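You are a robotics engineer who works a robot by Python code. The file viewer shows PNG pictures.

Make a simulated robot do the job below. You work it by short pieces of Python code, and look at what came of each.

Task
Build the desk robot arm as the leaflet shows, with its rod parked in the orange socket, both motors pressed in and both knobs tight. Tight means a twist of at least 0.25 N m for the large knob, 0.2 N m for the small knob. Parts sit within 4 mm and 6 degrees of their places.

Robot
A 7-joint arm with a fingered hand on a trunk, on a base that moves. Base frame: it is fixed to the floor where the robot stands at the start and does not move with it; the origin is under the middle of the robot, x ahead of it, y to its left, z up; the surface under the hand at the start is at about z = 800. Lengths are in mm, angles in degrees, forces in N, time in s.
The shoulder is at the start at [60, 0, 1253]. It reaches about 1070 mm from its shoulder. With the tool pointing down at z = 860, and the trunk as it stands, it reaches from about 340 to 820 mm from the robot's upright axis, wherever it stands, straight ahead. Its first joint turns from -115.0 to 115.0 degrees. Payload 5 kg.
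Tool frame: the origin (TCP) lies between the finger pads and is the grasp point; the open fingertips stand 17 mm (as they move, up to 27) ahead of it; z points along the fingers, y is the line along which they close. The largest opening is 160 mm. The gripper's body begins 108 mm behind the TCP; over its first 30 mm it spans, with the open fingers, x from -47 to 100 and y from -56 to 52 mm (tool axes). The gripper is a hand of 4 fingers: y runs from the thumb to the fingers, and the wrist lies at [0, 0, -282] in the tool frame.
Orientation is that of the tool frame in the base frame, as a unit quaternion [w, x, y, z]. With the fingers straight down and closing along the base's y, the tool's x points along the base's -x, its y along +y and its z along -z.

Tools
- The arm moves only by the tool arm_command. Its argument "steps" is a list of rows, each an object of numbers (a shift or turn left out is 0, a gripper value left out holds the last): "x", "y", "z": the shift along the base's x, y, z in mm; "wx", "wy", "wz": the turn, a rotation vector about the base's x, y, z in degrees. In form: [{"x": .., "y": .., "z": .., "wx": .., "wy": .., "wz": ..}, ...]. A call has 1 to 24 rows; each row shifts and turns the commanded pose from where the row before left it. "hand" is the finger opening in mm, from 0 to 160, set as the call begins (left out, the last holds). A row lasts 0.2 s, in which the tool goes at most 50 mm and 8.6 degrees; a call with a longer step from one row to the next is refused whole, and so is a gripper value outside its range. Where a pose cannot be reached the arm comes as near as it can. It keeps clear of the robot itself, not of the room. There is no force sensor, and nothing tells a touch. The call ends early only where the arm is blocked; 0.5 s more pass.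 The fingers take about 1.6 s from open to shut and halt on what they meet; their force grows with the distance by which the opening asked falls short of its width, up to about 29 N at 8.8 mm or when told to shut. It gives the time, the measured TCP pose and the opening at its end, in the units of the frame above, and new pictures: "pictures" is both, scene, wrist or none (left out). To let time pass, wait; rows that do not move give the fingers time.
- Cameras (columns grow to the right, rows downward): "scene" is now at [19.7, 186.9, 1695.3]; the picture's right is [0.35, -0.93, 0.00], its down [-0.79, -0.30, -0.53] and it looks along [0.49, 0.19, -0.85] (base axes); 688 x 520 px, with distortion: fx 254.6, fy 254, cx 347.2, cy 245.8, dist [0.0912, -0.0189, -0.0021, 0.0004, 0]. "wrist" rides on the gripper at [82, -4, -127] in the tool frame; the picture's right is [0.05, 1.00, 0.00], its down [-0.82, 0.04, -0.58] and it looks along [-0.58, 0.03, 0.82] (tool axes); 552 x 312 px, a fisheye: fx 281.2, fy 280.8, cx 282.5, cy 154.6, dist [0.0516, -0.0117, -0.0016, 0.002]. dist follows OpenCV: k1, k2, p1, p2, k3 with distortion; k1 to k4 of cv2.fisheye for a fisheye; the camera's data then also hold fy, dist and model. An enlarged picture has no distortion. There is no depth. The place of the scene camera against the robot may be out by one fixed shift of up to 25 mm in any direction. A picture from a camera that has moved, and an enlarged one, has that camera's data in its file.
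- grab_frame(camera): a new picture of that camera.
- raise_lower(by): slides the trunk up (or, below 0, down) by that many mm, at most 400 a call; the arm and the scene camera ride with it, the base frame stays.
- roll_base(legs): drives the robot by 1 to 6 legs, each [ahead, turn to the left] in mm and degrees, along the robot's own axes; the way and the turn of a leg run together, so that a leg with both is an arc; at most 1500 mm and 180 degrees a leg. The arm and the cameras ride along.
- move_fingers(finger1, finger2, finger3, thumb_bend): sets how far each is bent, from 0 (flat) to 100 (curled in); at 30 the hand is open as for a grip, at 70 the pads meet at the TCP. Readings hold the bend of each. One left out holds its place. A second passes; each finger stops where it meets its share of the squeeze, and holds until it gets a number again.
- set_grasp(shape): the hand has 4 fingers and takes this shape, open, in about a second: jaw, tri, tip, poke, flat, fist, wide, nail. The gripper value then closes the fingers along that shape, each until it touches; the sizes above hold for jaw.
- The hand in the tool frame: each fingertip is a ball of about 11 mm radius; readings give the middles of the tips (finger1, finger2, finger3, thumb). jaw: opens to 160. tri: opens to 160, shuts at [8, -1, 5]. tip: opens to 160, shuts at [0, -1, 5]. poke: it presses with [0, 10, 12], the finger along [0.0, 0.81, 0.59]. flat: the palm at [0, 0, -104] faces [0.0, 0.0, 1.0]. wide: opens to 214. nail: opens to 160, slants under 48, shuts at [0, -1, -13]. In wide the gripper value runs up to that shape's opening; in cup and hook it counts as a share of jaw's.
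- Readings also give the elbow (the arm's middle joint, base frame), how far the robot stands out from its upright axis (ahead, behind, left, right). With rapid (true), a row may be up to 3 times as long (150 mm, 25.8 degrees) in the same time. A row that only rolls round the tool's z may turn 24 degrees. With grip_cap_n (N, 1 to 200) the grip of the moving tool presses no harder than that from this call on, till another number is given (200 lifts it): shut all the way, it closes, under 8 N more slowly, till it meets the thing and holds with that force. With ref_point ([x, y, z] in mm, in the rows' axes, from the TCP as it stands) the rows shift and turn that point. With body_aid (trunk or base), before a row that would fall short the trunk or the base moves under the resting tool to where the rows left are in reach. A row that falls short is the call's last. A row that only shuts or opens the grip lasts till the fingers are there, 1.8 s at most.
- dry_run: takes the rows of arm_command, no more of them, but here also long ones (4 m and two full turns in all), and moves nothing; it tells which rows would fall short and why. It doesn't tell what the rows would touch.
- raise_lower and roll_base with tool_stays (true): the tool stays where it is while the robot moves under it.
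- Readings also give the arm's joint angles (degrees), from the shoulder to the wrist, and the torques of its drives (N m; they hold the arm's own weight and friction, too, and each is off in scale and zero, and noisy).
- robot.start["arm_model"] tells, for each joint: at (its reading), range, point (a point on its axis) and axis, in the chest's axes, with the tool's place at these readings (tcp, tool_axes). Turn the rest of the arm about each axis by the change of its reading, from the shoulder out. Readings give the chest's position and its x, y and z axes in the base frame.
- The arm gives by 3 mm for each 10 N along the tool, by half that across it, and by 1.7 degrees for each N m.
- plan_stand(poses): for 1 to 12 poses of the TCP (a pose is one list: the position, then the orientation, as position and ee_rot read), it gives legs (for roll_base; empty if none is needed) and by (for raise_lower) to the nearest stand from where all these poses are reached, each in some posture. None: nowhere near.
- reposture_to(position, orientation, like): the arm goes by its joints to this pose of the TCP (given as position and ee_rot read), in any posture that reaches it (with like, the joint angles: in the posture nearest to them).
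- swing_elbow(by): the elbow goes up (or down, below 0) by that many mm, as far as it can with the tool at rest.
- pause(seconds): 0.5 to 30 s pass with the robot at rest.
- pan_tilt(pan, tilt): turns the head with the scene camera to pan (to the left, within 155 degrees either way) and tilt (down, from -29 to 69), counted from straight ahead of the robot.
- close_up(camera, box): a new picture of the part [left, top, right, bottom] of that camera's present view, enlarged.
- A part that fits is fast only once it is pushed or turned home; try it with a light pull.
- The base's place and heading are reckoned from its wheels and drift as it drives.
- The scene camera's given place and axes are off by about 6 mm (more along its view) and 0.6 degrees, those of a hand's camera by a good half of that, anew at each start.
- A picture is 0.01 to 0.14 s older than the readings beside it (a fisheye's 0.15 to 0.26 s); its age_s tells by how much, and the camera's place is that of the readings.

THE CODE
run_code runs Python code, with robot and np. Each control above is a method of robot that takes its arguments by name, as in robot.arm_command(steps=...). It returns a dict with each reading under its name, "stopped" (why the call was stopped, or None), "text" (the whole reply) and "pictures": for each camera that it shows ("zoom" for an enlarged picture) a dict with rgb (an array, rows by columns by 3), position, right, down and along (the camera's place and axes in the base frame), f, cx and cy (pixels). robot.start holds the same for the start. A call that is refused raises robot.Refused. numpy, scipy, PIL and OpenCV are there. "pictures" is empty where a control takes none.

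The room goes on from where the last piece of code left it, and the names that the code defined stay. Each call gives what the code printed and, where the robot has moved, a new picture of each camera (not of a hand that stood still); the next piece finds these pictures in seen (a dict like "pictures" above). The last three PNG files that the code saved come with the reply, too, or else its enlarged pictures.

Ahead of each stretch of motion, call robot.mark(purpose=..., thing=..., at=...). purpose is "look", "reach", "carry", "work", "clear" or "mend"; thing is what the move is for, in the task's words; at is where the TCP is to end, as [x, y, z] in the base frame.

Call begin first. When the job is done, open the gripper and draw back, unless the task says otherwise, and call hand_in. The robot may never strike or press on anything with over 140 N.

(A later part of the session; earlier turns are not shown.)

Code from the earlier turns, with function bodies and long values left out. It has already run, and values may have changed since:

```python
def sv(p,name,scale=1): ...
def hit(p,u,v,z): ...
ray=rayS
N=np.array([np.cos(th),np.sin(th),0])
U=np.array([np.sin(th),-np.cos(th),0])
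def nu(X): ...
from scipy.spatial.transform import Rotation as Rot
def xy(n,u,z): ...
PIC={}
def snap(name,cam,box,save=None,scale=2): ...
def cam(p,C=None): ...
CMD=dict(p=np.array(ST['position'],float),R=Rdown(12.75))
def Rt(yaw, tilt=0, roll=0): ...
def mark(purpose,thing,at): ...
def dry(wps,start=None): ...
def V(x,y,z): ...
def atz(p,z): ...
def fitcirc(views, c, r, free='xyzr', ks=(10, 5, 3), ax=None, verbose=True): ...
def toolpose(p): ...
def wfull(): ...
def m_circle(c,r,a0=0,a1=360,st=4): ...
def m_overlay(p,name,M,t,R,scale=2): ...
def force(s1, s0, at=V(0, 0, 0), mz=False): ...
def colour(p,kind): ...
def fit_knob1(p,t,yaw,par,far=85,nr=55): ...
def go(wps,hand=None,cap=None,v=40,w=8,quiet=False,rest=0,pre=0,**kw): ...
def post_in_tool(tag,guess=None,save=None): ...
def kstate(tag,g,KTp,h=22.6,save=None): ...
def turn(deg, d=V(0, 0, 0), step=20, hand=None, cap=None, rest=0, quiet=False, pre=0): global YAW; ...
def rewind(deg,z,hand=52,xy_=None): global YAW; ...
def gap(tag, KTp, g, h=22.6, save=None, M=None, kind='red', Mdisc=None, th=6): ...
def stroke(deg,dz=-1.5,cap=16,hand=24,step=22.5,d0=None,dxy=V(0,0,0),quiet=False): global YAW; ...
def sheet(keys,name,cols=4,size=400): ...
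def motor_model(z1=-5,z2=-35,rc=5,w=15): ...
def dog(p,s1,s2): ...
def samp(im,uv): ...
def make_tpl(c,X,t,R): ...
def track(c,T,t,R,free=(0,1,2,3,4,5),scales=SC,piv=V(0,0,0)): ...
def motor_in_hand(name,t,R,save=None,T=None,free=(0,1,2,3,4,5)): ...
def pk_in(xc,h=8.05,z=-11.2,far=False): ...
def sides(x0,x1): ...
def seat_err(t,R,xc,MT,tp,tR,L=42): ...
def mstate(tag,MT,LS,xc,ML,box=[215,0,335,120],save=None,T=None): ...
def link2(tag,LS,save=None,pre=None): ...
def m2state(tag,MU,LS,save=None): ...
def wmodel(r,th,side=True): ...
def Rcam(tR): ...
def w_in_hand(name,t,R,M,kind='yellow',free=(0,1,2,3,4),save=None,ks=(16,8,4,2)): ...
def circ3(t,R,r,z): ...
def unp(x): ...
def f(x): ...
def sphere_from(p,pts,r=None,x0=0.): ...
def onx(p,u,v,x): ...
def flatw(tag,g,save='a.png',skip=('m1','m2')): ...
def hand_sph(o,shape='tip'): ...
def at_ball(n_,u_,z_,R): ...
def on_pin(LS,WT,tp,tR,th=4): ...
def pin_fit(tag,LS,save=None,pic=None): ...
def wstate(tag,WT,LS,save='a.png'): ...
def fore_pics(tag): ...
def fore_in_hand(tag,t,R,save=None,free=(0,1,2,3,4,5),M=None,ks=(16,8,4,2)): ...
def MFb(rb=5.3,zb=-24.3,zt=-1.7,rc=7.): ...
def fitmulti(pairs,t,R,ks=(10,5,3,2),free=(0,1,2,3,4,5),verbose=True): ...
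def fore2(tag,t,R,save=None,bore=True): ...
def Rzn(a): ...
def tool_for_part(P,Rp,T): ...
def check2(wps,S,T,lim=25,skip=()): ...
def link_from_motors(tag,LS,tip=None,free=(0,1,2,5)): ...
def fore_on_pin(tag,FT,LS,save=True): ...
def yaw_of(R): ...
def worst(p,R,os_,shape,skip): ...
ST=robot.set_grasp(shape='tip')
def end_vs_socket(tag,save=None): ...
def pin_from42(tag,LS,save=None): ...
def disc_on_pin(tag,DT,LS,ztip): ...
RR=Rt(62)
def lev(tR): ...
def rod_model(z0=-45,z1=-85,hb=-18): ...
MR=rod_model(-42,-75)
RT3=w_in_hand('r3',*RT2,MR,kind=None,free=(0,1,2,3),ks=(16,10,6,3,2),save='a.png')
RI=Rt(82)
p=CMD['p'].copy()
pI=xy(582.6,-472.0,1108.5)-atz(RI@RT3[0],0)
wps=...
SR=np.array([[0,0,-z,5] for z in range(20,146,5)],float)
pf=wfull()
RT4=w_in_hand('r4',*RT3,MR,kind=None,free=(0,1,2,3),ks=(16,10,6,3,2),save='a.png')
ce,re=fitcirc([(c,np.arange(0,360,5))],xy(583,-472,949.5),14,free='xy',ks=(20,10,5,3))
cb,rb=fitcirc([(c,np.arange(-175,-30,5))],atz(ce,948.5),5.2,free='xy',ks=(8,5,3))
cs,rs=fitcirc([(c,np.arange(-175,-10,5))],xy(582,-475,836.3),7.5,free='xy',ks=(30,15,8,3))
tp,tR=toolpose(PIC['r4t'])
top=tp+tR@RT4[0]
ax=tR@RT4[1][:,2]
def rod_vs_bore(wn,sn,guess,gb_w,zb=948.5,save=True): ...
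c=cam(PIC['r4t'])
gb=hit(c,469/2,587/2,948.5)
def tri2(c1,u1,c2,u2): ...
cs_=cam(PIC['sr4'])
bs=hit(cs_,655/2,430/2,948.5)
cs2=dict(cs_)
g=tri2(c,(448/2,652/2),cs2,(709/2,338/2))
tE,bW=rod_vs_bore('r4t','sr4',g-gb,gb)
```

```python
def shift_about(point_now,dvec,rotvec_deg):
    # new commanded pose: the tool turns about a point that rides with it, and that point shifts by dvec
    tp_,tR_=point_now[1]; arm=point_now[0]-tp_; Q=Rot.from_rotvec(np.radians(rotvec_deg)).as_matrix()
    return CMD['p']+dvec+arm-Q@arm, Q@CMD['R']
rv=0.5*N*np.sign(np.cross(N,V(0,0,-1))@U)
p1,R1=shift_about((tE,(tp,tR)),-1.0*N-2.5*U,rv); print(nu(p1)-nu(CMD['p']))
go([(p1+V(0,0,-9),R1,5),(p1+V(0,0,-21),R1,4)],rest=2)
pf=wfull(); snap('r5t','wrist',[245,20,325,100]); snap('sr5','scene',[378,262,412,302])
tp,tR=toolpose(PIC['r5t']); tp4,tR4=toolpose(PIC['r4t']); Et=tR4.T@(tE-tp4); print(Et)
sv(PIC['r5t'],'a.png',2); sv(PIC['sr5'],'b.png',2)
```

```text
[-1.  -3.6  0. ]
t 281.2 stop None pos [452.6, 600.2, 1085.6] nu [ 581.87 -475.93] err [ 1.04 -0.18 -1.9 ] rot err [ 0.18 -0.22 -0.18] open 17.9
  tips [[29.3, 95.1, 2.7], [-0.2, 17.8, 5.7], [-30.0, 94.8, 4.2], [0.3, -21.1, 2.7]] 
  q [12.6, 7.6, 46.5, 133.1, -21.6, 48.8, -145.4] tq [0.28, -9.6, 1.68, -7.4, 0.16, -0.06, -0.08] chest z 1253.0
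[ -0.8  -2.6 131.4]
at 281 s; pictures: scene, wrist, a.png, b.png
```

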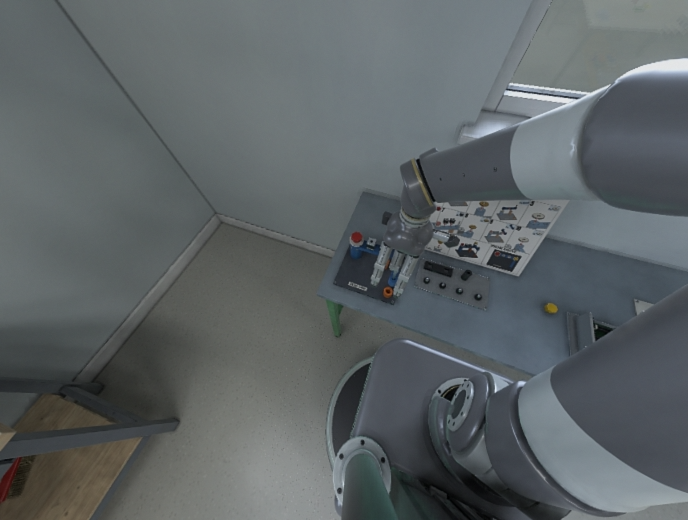

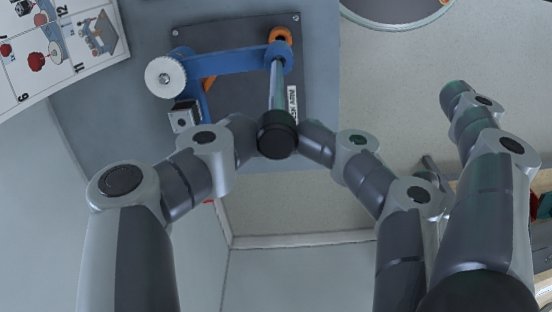

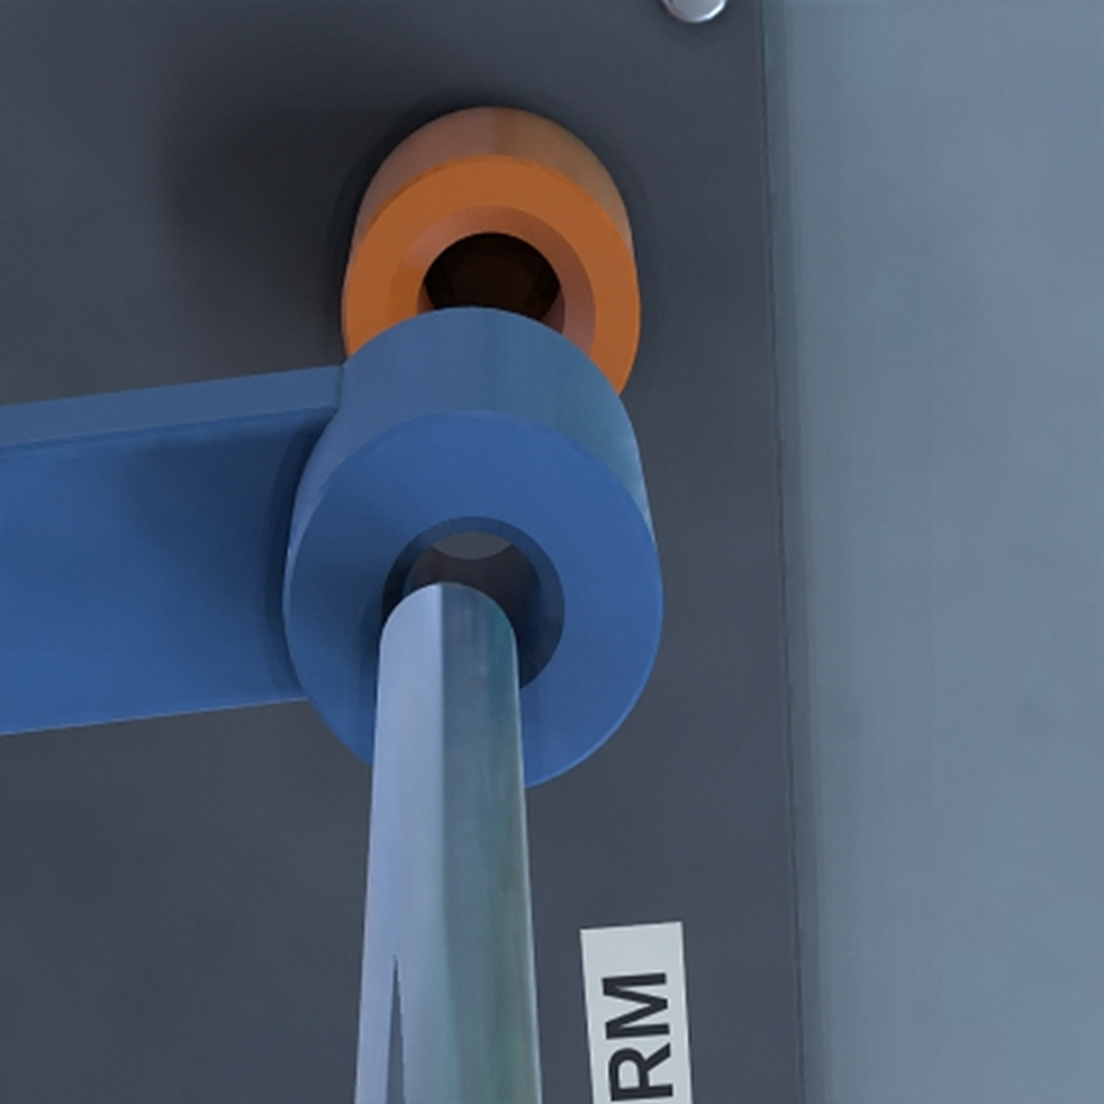

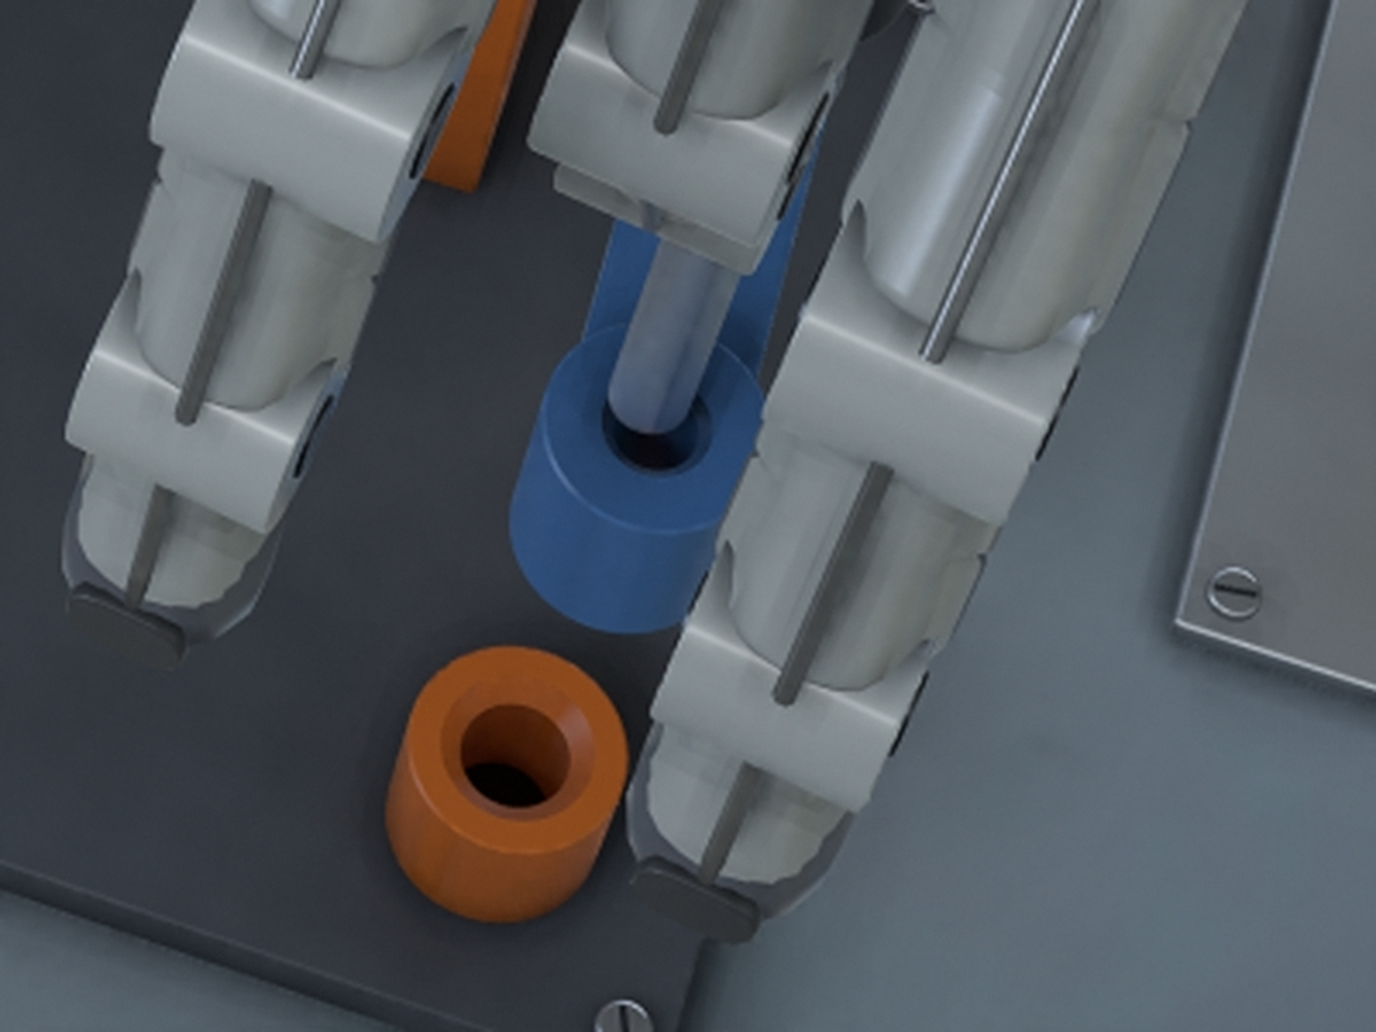

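```python
c=cam(PIC['r5t']); gb=hit(c,474/2,604/2,948.5); print(nu(gb))
cs_=cam(PIC['sr5']); bs=hit(cs_,655/2,430/2,948.5); cs2=dict(cs_); cs2['position']=cs_['position']+(gb-bs)
g=tri2(c,(448/2,651/2),cs2,(651/2,394/2)); print(nu(g)-nu(gb))
def rod_vs_bore2(wn,sn,guess,gb_w,bs,zb=948.5,save=True):
    cw=cam(PIC[wn]); cs_=cam(PIC[sn])
    bw,_=fitcirc([(cw,np.arange(-178,-30,4))],gb_w,5.2,free='xy',ks=(4,3,2),verbose=False)
    cs2=dict(cs_); cs2['position']=cs_['position']+(bw-bs); cs2.pop('_g',None)
    Mw=m_circle((0,0,0),5,-150,-10,4); Ms=m_circle((0,0,0),5,125,265,4)
    t,_=fitmulti([(cw,Mw),(cs2,Ms)],bw+guess,np.eye(3),ks=(4,3,2),free=(0,1,2))
    print('bore',nu(bw).round(2).tolist(),'rod end - bore',(nu(t)-nu(bw)).round(2).tolist())
    if save:
        m_overlay(cw,'a.png',np.vstack([m_circle(bw,5.2,st=8),m_circle(t,5,st=8)]),V(0,0,0),np.eye(3)); m_overlay(cs2,'b.png',np.vstack([m_circle(bw,5.2,st=8),m_circle(t,5,st=8)]),V(0,0,0),np.eye(3))
    return t,bw
bS,_=fitcirc([(cam(PIC['sr4']),np.arange(0,360,5))],xy(581.7,-471,948.5),5.2,free='xy',ks=(14,8,4,2))
tE2,bW2=rod_vs_bore2('r5t','sr5',g-gb,gb,bS)
print(tR.T@(tE2-tp), np.degrees(Rot.from_matrix(tR@tR4.T).as_rotvec()), rv, nu(tp)-nu(tp4))
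```

```text
[ 583.1 -473.6  948.5]
[ 2.  -1.8  5. ]
circle [454.06, 595.46, 948.5] nu [582.17, -470.98] r 5.20 med res 0.09 n 72
fit med 0.17 n 70 t [455.89, 600.56, 953.08] rot [0.0, 0.0, 0.0]
bore [583.19, -473.54, 948.5] rod end - bore [1.97, -1.96, 4.58]
[ -0.7  -2.6 131.6] [-0.5 -0.2  0. ] [-0.5 -0.1 -0. ] [ -0.3  -4.4 -21.1]
at 281 s; pictures: a.png, b.png
```

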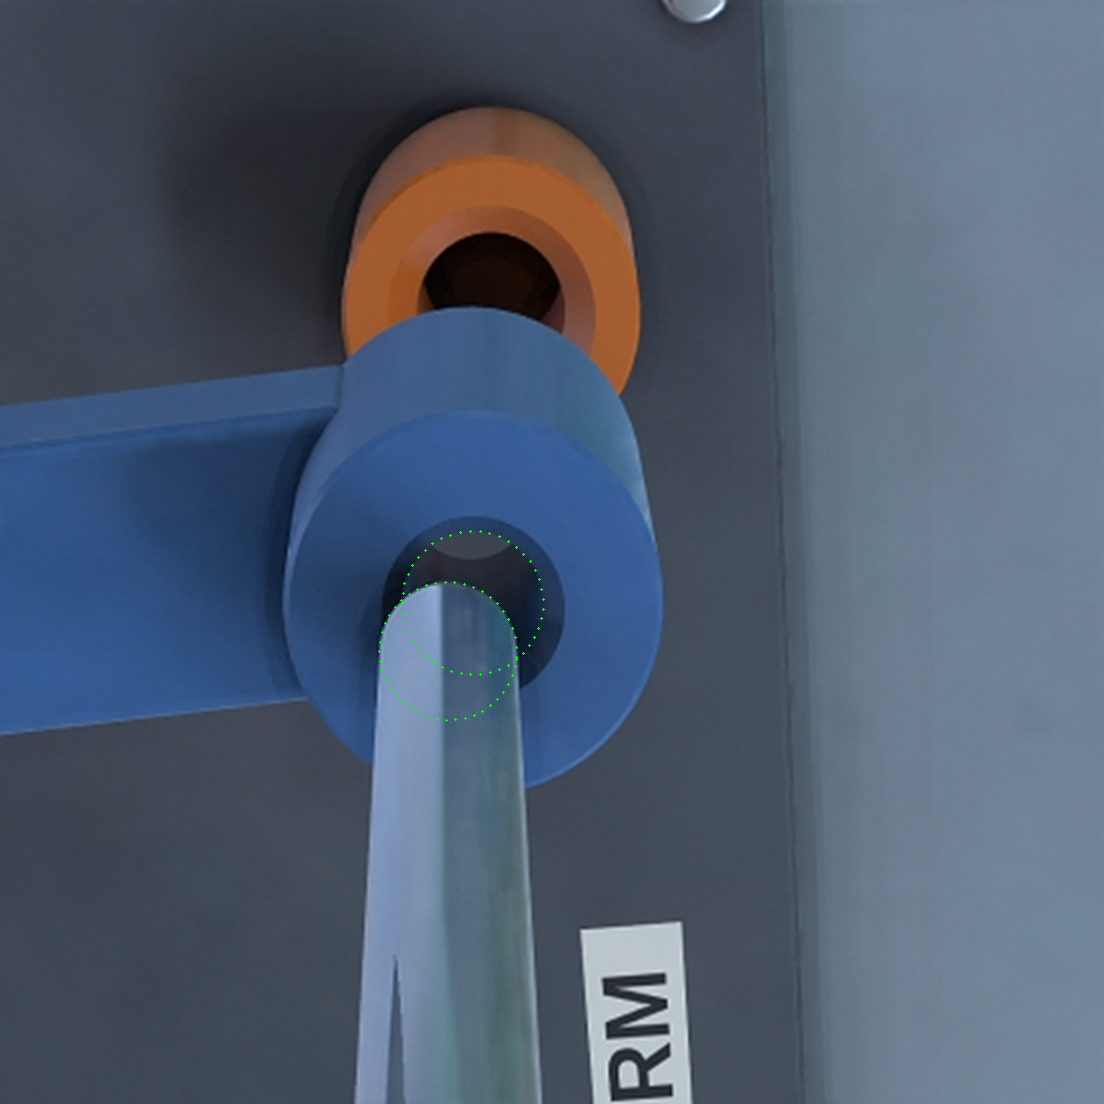

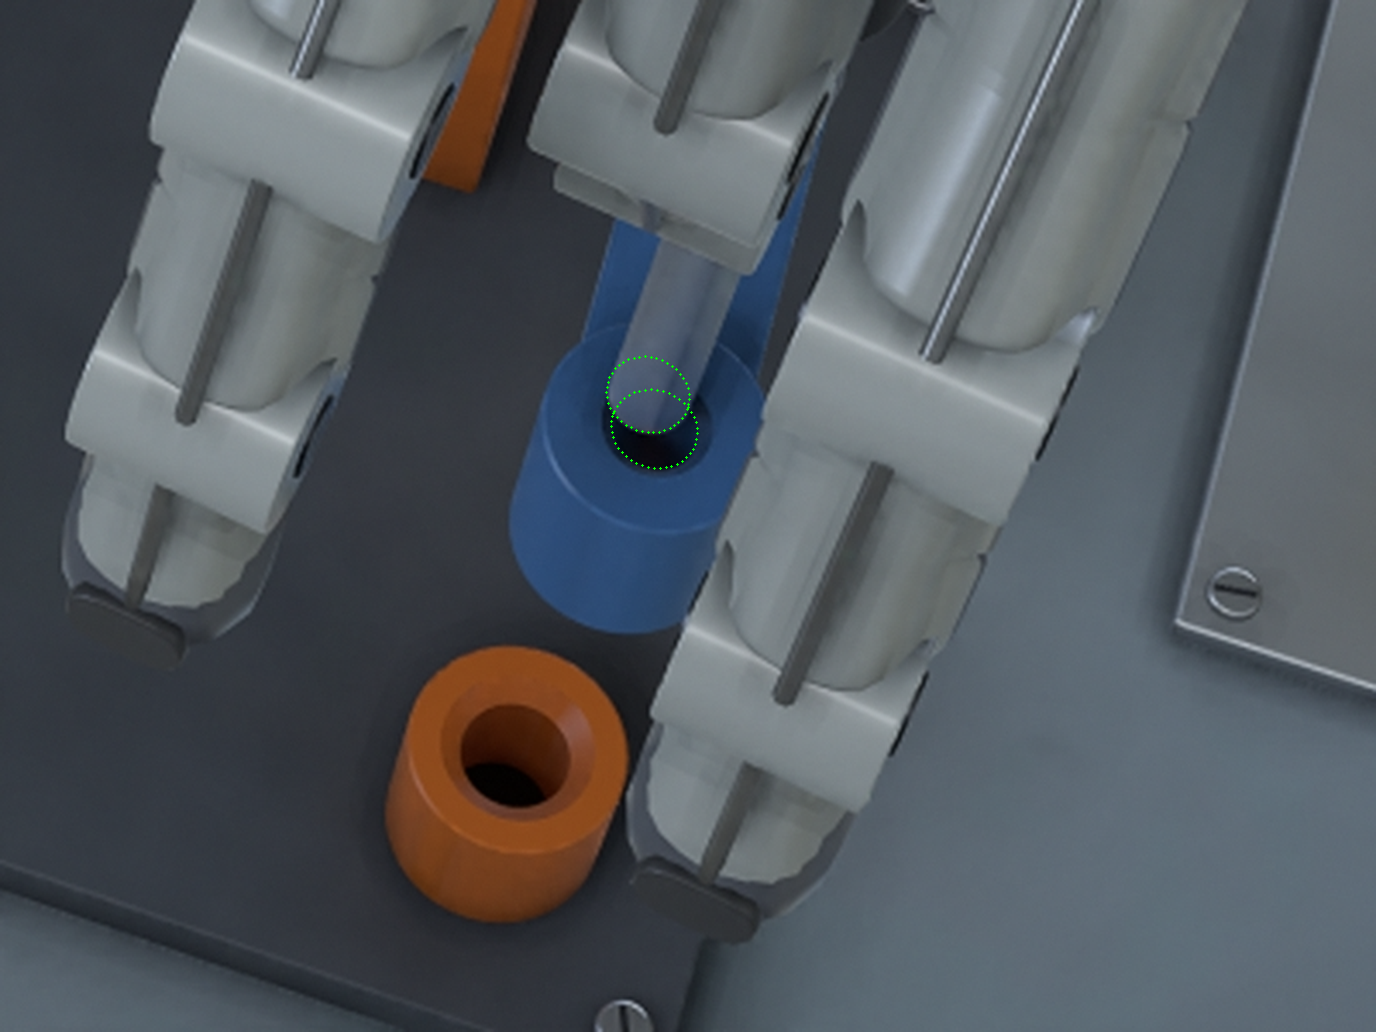

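```python
s0=dict(ST)
p=CMD['p']-1.6*N+1.4*U; R1=CMD['R']
go([(p+V(0,0,-1.5),R1,1.5),(p+V(0,0,-16),R1,3)],rest=2)
print(force(ST,s0)[0])
pf=wfull(); snap('r6t','wrist',[245,20,325,100],'a.png',2); snap('sr6','scene',[378,262,412,302],'b.png',2); snap('r6','wrist',[217,50,337,170])
RT6=w_in_hand('r6',*RT4,MR,kind=None,free=(0,1,2,3),ks=(16,10,6,3,2))
```

```text
t 283.1 stop None pos [451.4, 598.4, 1069.2] nu [ 580.28 -474.47] err [ 1.07 -0.24 -2.3 ] rot err [ 0.18 -0.22 -0.18] open 18.3
  tips [[29.3, 95.1, 2.7], [-0.2, 17.8, 5.7], [-30.0, 94.8, 4.2], [0.3, -21.1, 2.7]] 
  q [11.6, 9.5, 45.7, 134.3, -23.3, 46.0, -142.3] tq [-0.01, -9.84, 1.85, -7.5, 0.13, 0.05, -0.07] chest z 1253.0
[ 0.3  0.3 -1.3]
disc in tool [-0.33, -0.5, -2.65] axis leans (tool x,y dirs) [-0.59, 1.46] top [579.92, -475.34, 1071.52]
at 283 s; pictures: scene, wrist, a.png, b.png
```

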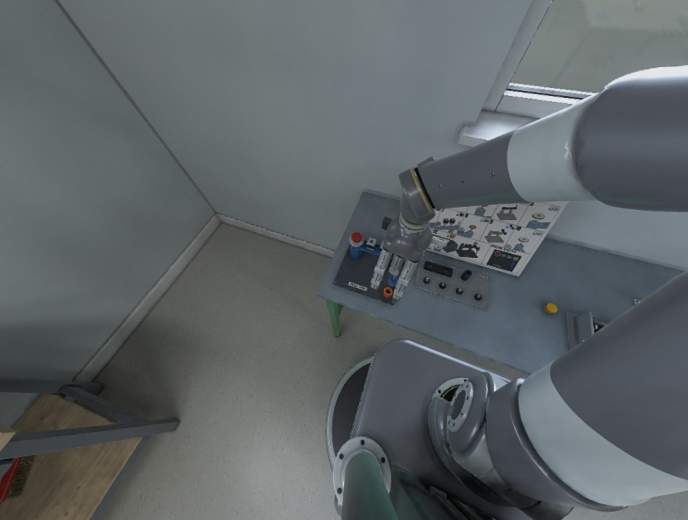

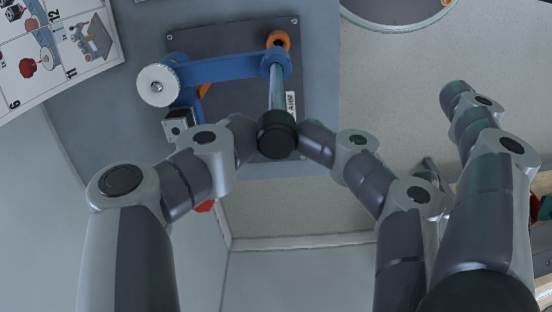

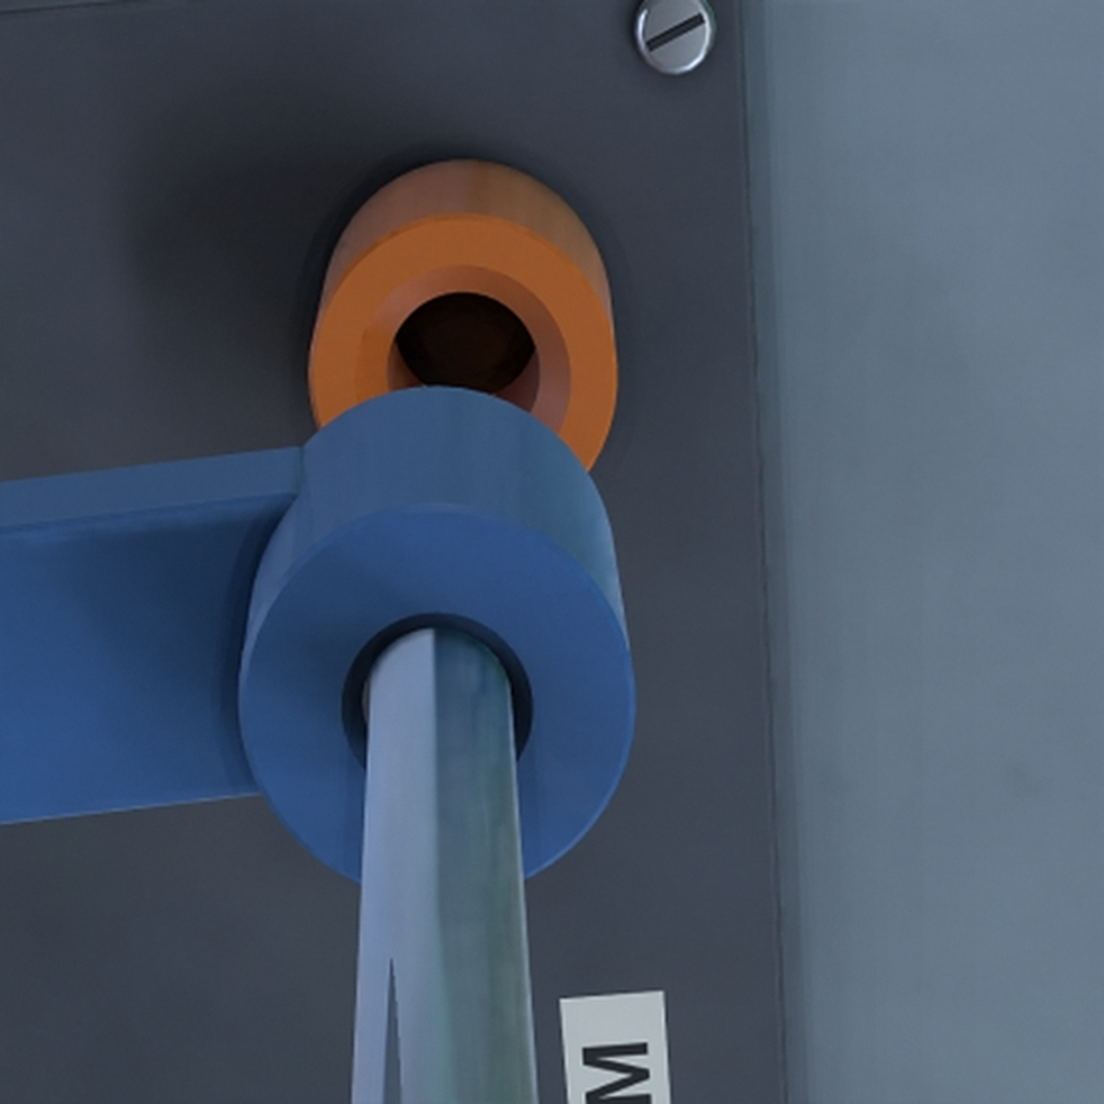

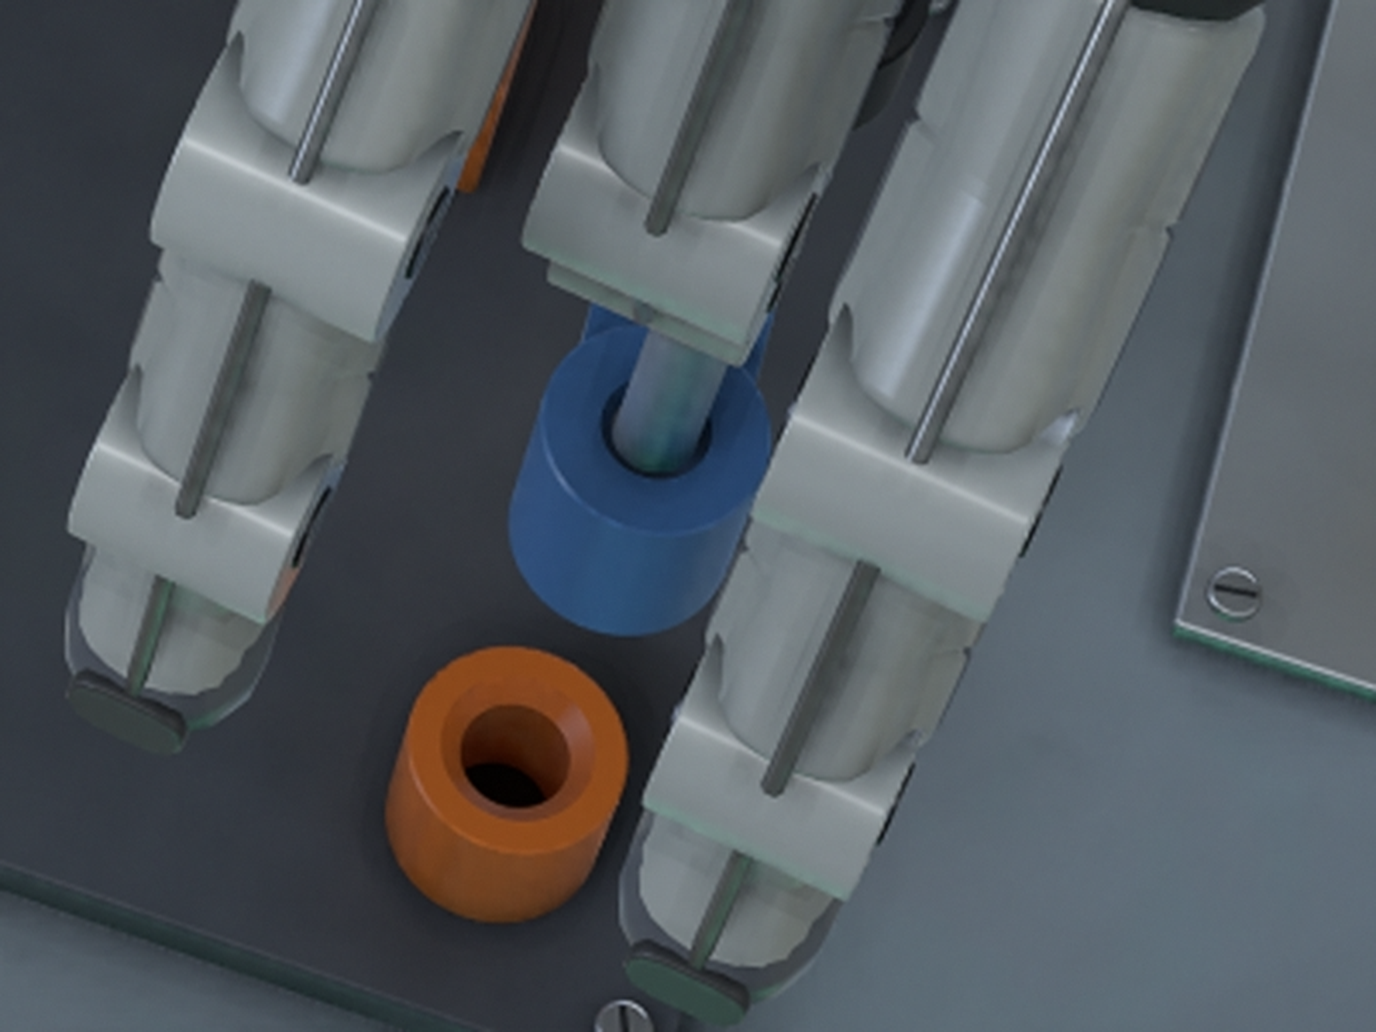

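```python
c=cam(PIC['r6t']); tp,tR=toolpose(PIC['r6t'])
gb=hit(c,437/2,708/2,950); bw,_=fitcirc([(c,np.arange(-200,20,4))],gb,6.7,free='xy',ks=(6,4,2))
gs=hit(c,464/2,373/2,836.3); sw,_=fitcirc([(c,np.arange(-175,-10,4))],gs,7.5,free='xy',ks=(6,4,2))
top=tp+tR@V(0.45,-0.6,-4.4); print('head - bore',nu(top)-nu(bw),'bore - socket',nu(bw)-nu(sw))
```

```text
circle [454.08, 599.18, 950.0] nu [583.07, -474.59] r 6.70 med res 0.11 n 55
circle [453.47, 602.56, 836.3] nu [583.28, -478.02] r 7.50 med res 0.08 n 42
head - bore [ -3.2   0.  123.3] bore - socket [ -0.2   3.4 113.7]
at 283 s; pictures: none, as the robot has not moved
```

```python
s0=dict(ST); p=CMD['p'].copy()
go([(p+1.2*N+V(0,0,-18),R1,6),(p+2.0*N-3.2*U+V(0,0,-60),R1,9),(p+2.3*N-3.2*U+V(0,0,-76),R1,6)],rest=2)
print(force(ST,s0)[0])
pf=wfull(); snap('r7t','wrist',[235,25,335,125],'a.png',2); snap('sr7','scene',[378,262,412,302],'b.png',2); snap('r7','wrist',[217,50,337,170],'c.png',2)
```

```text
t 285.8 stop None pos [452.0, 602.1, 992.8] nu [ 581.74 -477.92] err [ 0.19 -0.19 -2.7 ] rot err [ 0.18 -0.22 -0.18] open 18.3
  tips [[29.3, 95.1, 2.7], [-0.2, 17.8, 5.7], [-30.0, 94.8, 4.2], [0.3, -21.1, 2.7]] 
  q [1.9, 21.8, 36.8, 135.7, -36.2, 34.2, -124.3] tq [-0.5, -13.93, 2.43, -5.62, -0.12, -0.15, 0.05] chest z 1253.0
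[ 0.7  0.5 -2.2]
at 286 s; pictures: scene, wrist, a.png, b.png, c.png
```

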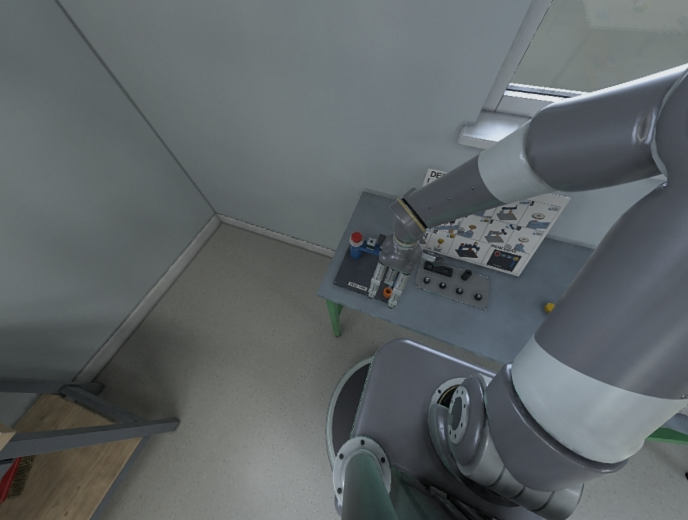

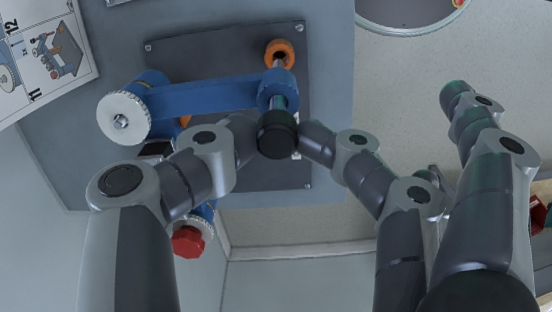

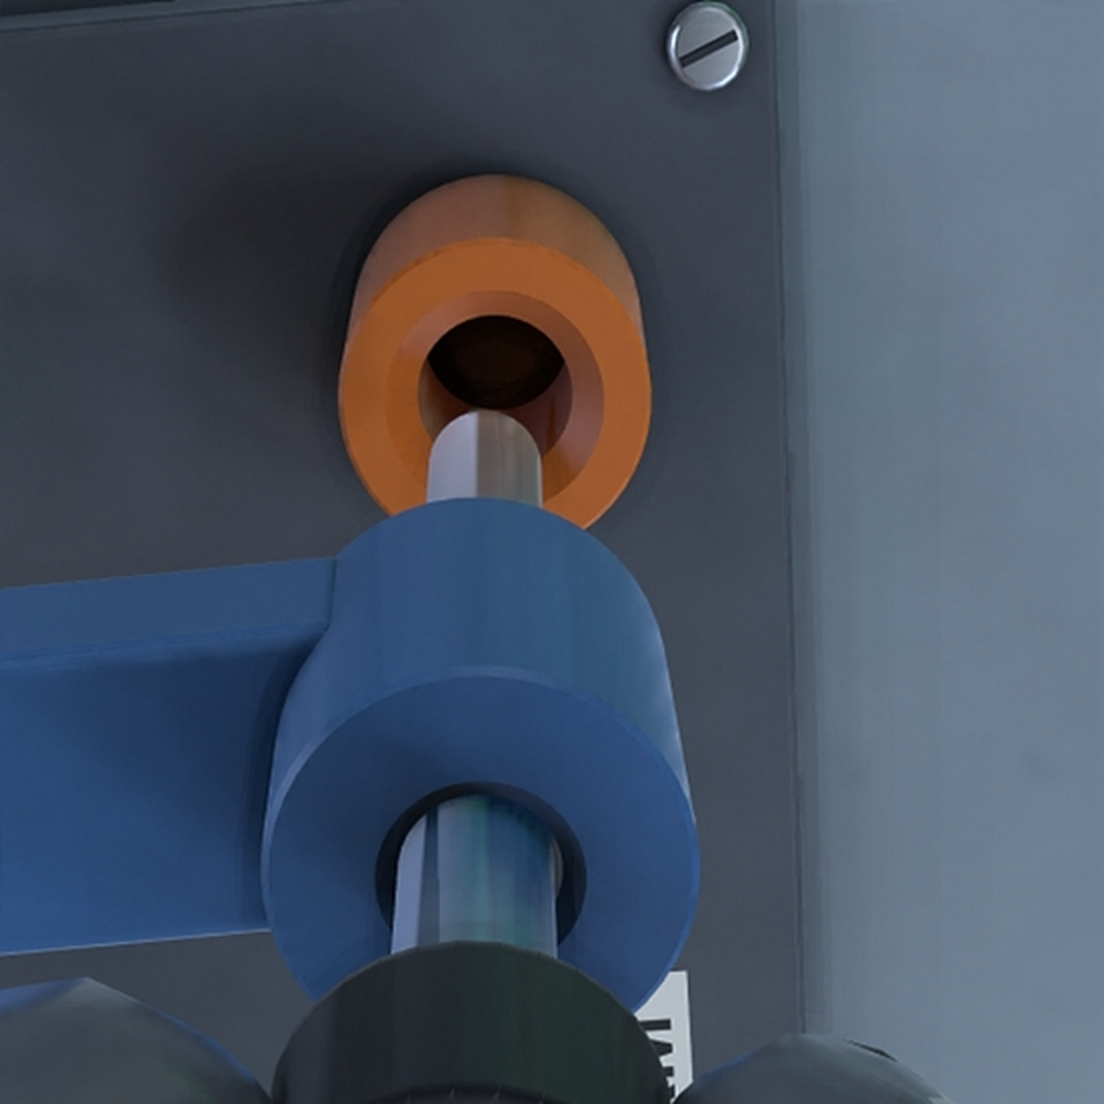

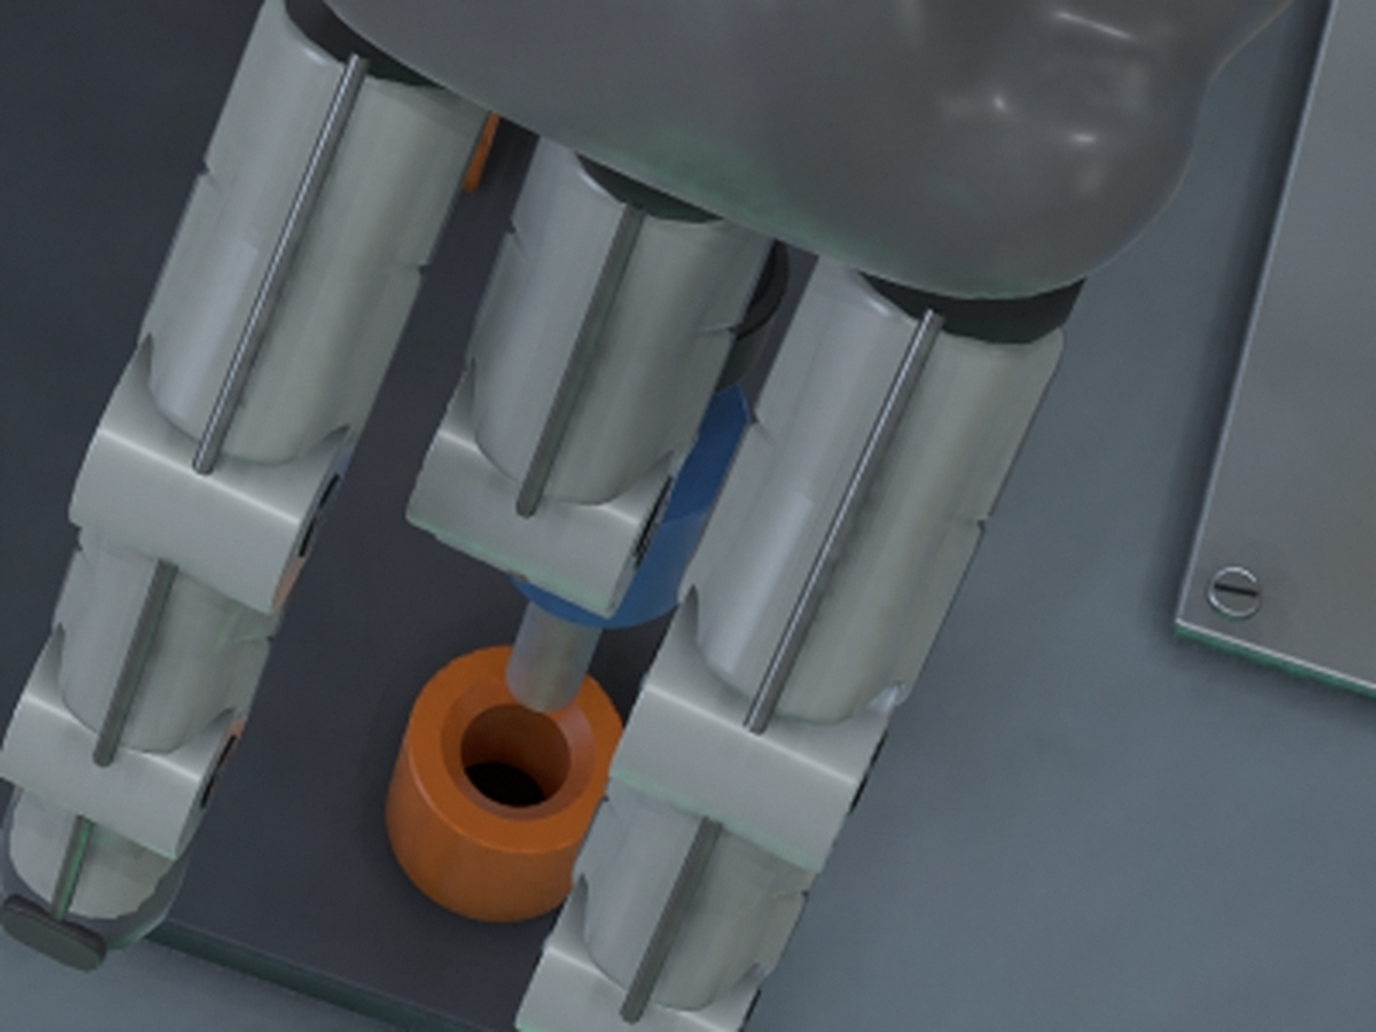

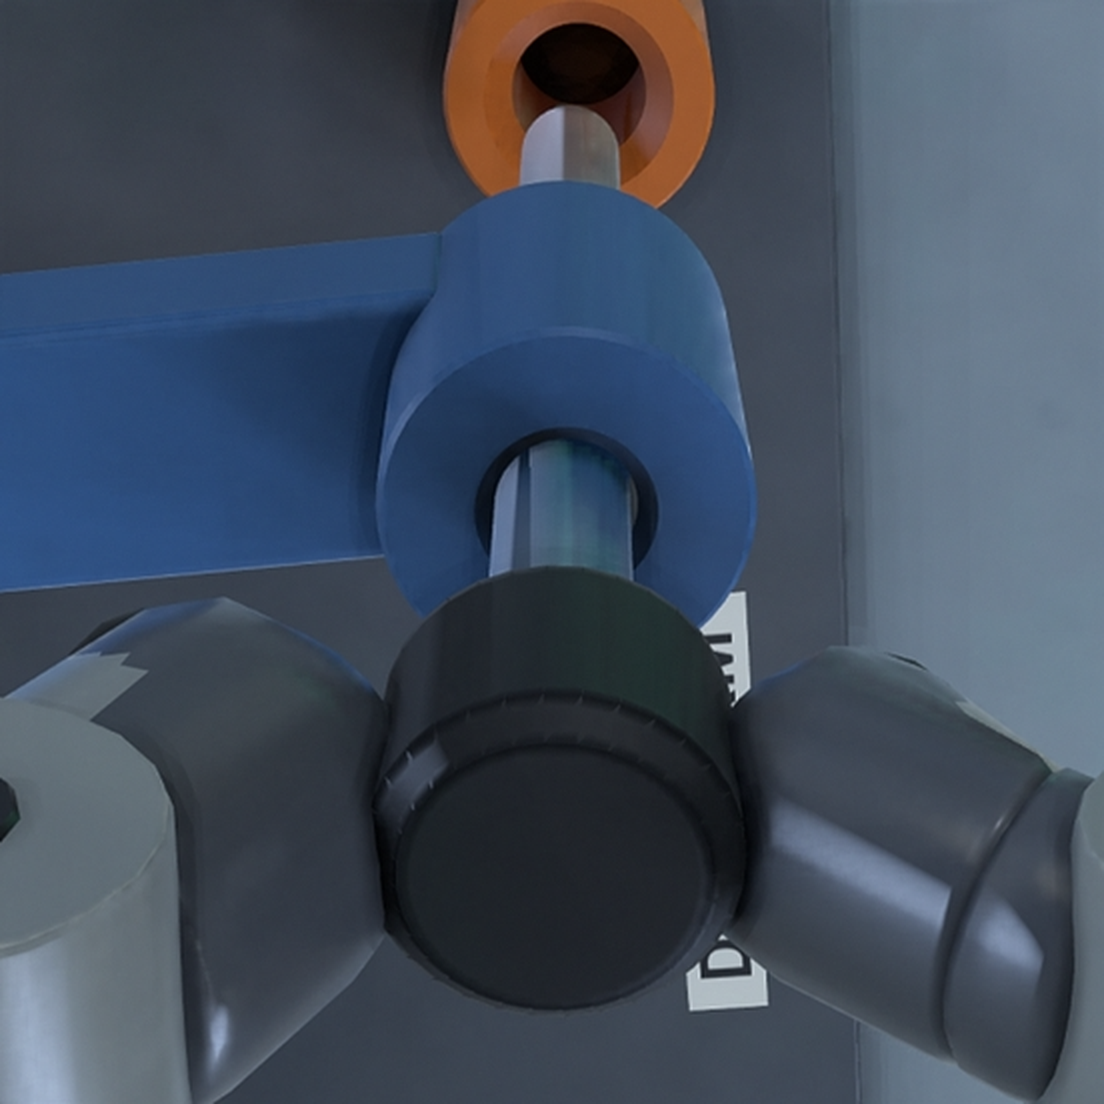

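```python
cw=cam(PIC['r7t']); cs_=cam(PIC['sr7']); tp,tR=toolpose(PIC['r7t'])
sw,_=fitcirc([(cw,np.arange(-190,10,4))],hit(cw,495/2,397/2,836.3),7.5,free='xy',ks=(6,4,2))
ss,_=fitcirc([(cs_,np.arange(60,300,5))],hit(cs_,515/2,755/2,836.3),7.5,free='xy',ks=(6,4,2))
cs2=dict(cs_); cs2['position']=cs_['position']+(sw-ss); cs2.pop('_g',None)
g=tri2(cw,(485/2,468/2),cs2,(546/2,677/2))
t,_=fitmulti([(cw,m_circle((0,0,0),5,-150,-10,4)),(cs2,m_circle((0,0,0),5,125,265,4))],g,np.eye(3),ks=(4,3,2),free=(0,1,2))
print('rod end - socket',nu(t)-nu(sw))
bw,rb=fitcirc([(cw,np.arange(-200,20,4))],hit(cw,481/2,880/2,950),6.7,free='xyz',ks=(6,4,2))
be,rb=fitcirc([(cw,np.r_[np.arange(-10,40,3),np.arange(160,205,3)])],bw-V(0,0,.7),14,free='xyz',ks=(6,4,2))
top=tp+tR@V(0.45,-0.6,-4.4); print('head top - bore',nu(top)-nu(bw),'bore - socket',nu(bw)-nu(sw), 'head top',nu(top))
```

```text
circle [453.84, 601.87, 836.3] nu [583.47, -477.26] r 7.50 med res 0.13 n 50
circle [453.26, 598.41, 836.3] nu [582.1, -474.04] r 7.50 med res 0.12 n 48
fit med 0.18 n 52 t [454.63, 600.81, 863.07] rot [0.0, 0.0, 0.0]
rod end - socket [ 0.5  1.2 26.8]
circle [453.9, 600.56, 949.77] nu [583.22, -475.97] r 6.70 med res 0.11 n 55
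circle [453.92, 600.86, 948.55] nu [583.31, -476.26] r 14.00 med res 0.22 n 29
head top - bore [ 0.1 -1.1 47.6] bore - socket [ -0.2   1.3 113.5] head top [ 583.3 -477.1  997.4]
at 286 s; pictures: none, as the robot has not moved
```

```python
s0=dict(ST); p=CMD['p']-0.7*U
go([(p+V(0,0,-20),R1,6),(p+V(0,0,-26),R1,3)],rest=1)
print(force(ST,s0)[0])
pf=wfull(); snap('r8','wrist',[217,50,337,170],'a.png',2); snap('sr8','scene',[378,262,412,302],'b.png',2)
tp,tR=toolpose(PIC['r8'])
RT8=w_in_hand('r8',V(.45,-.6,-4.4),lev(tR),MR[:69],kind=None,free=(0,1,2),ks=(6,3,2))
```

```text
t 287.4 stop None pos [452.3, 602.2, 966.6] nu [ 582.06 -477.94] err [ 0.65 -0.77 -2.9 ] rot err [ 0.34 -0.21 -0.18] open 18.3
  tips [[29.3, 95.1, 2.7], [-0.2, 17.8, 5.7], [-30.0, 94.8, 4.2], [0.3, -21.1, 2.7]] 
  q [-2.0, 25.4, 32.6, 135.7, -40.3, 30.2, -118.6] tq [-0.59, -14.48, 2.7, -5.27, -0.07, -0.08, 0.04] chest z 1253.0
[ 0.8  0.2 -1.4]
disc in tool [0.46, -1.01, -3.68] axis leans (tool x,y dirs) [0.0, 0.0] top [583.84, -477.84, 972.06]
at 287 s; pictures: scene, wrist, a.png, b.png
```

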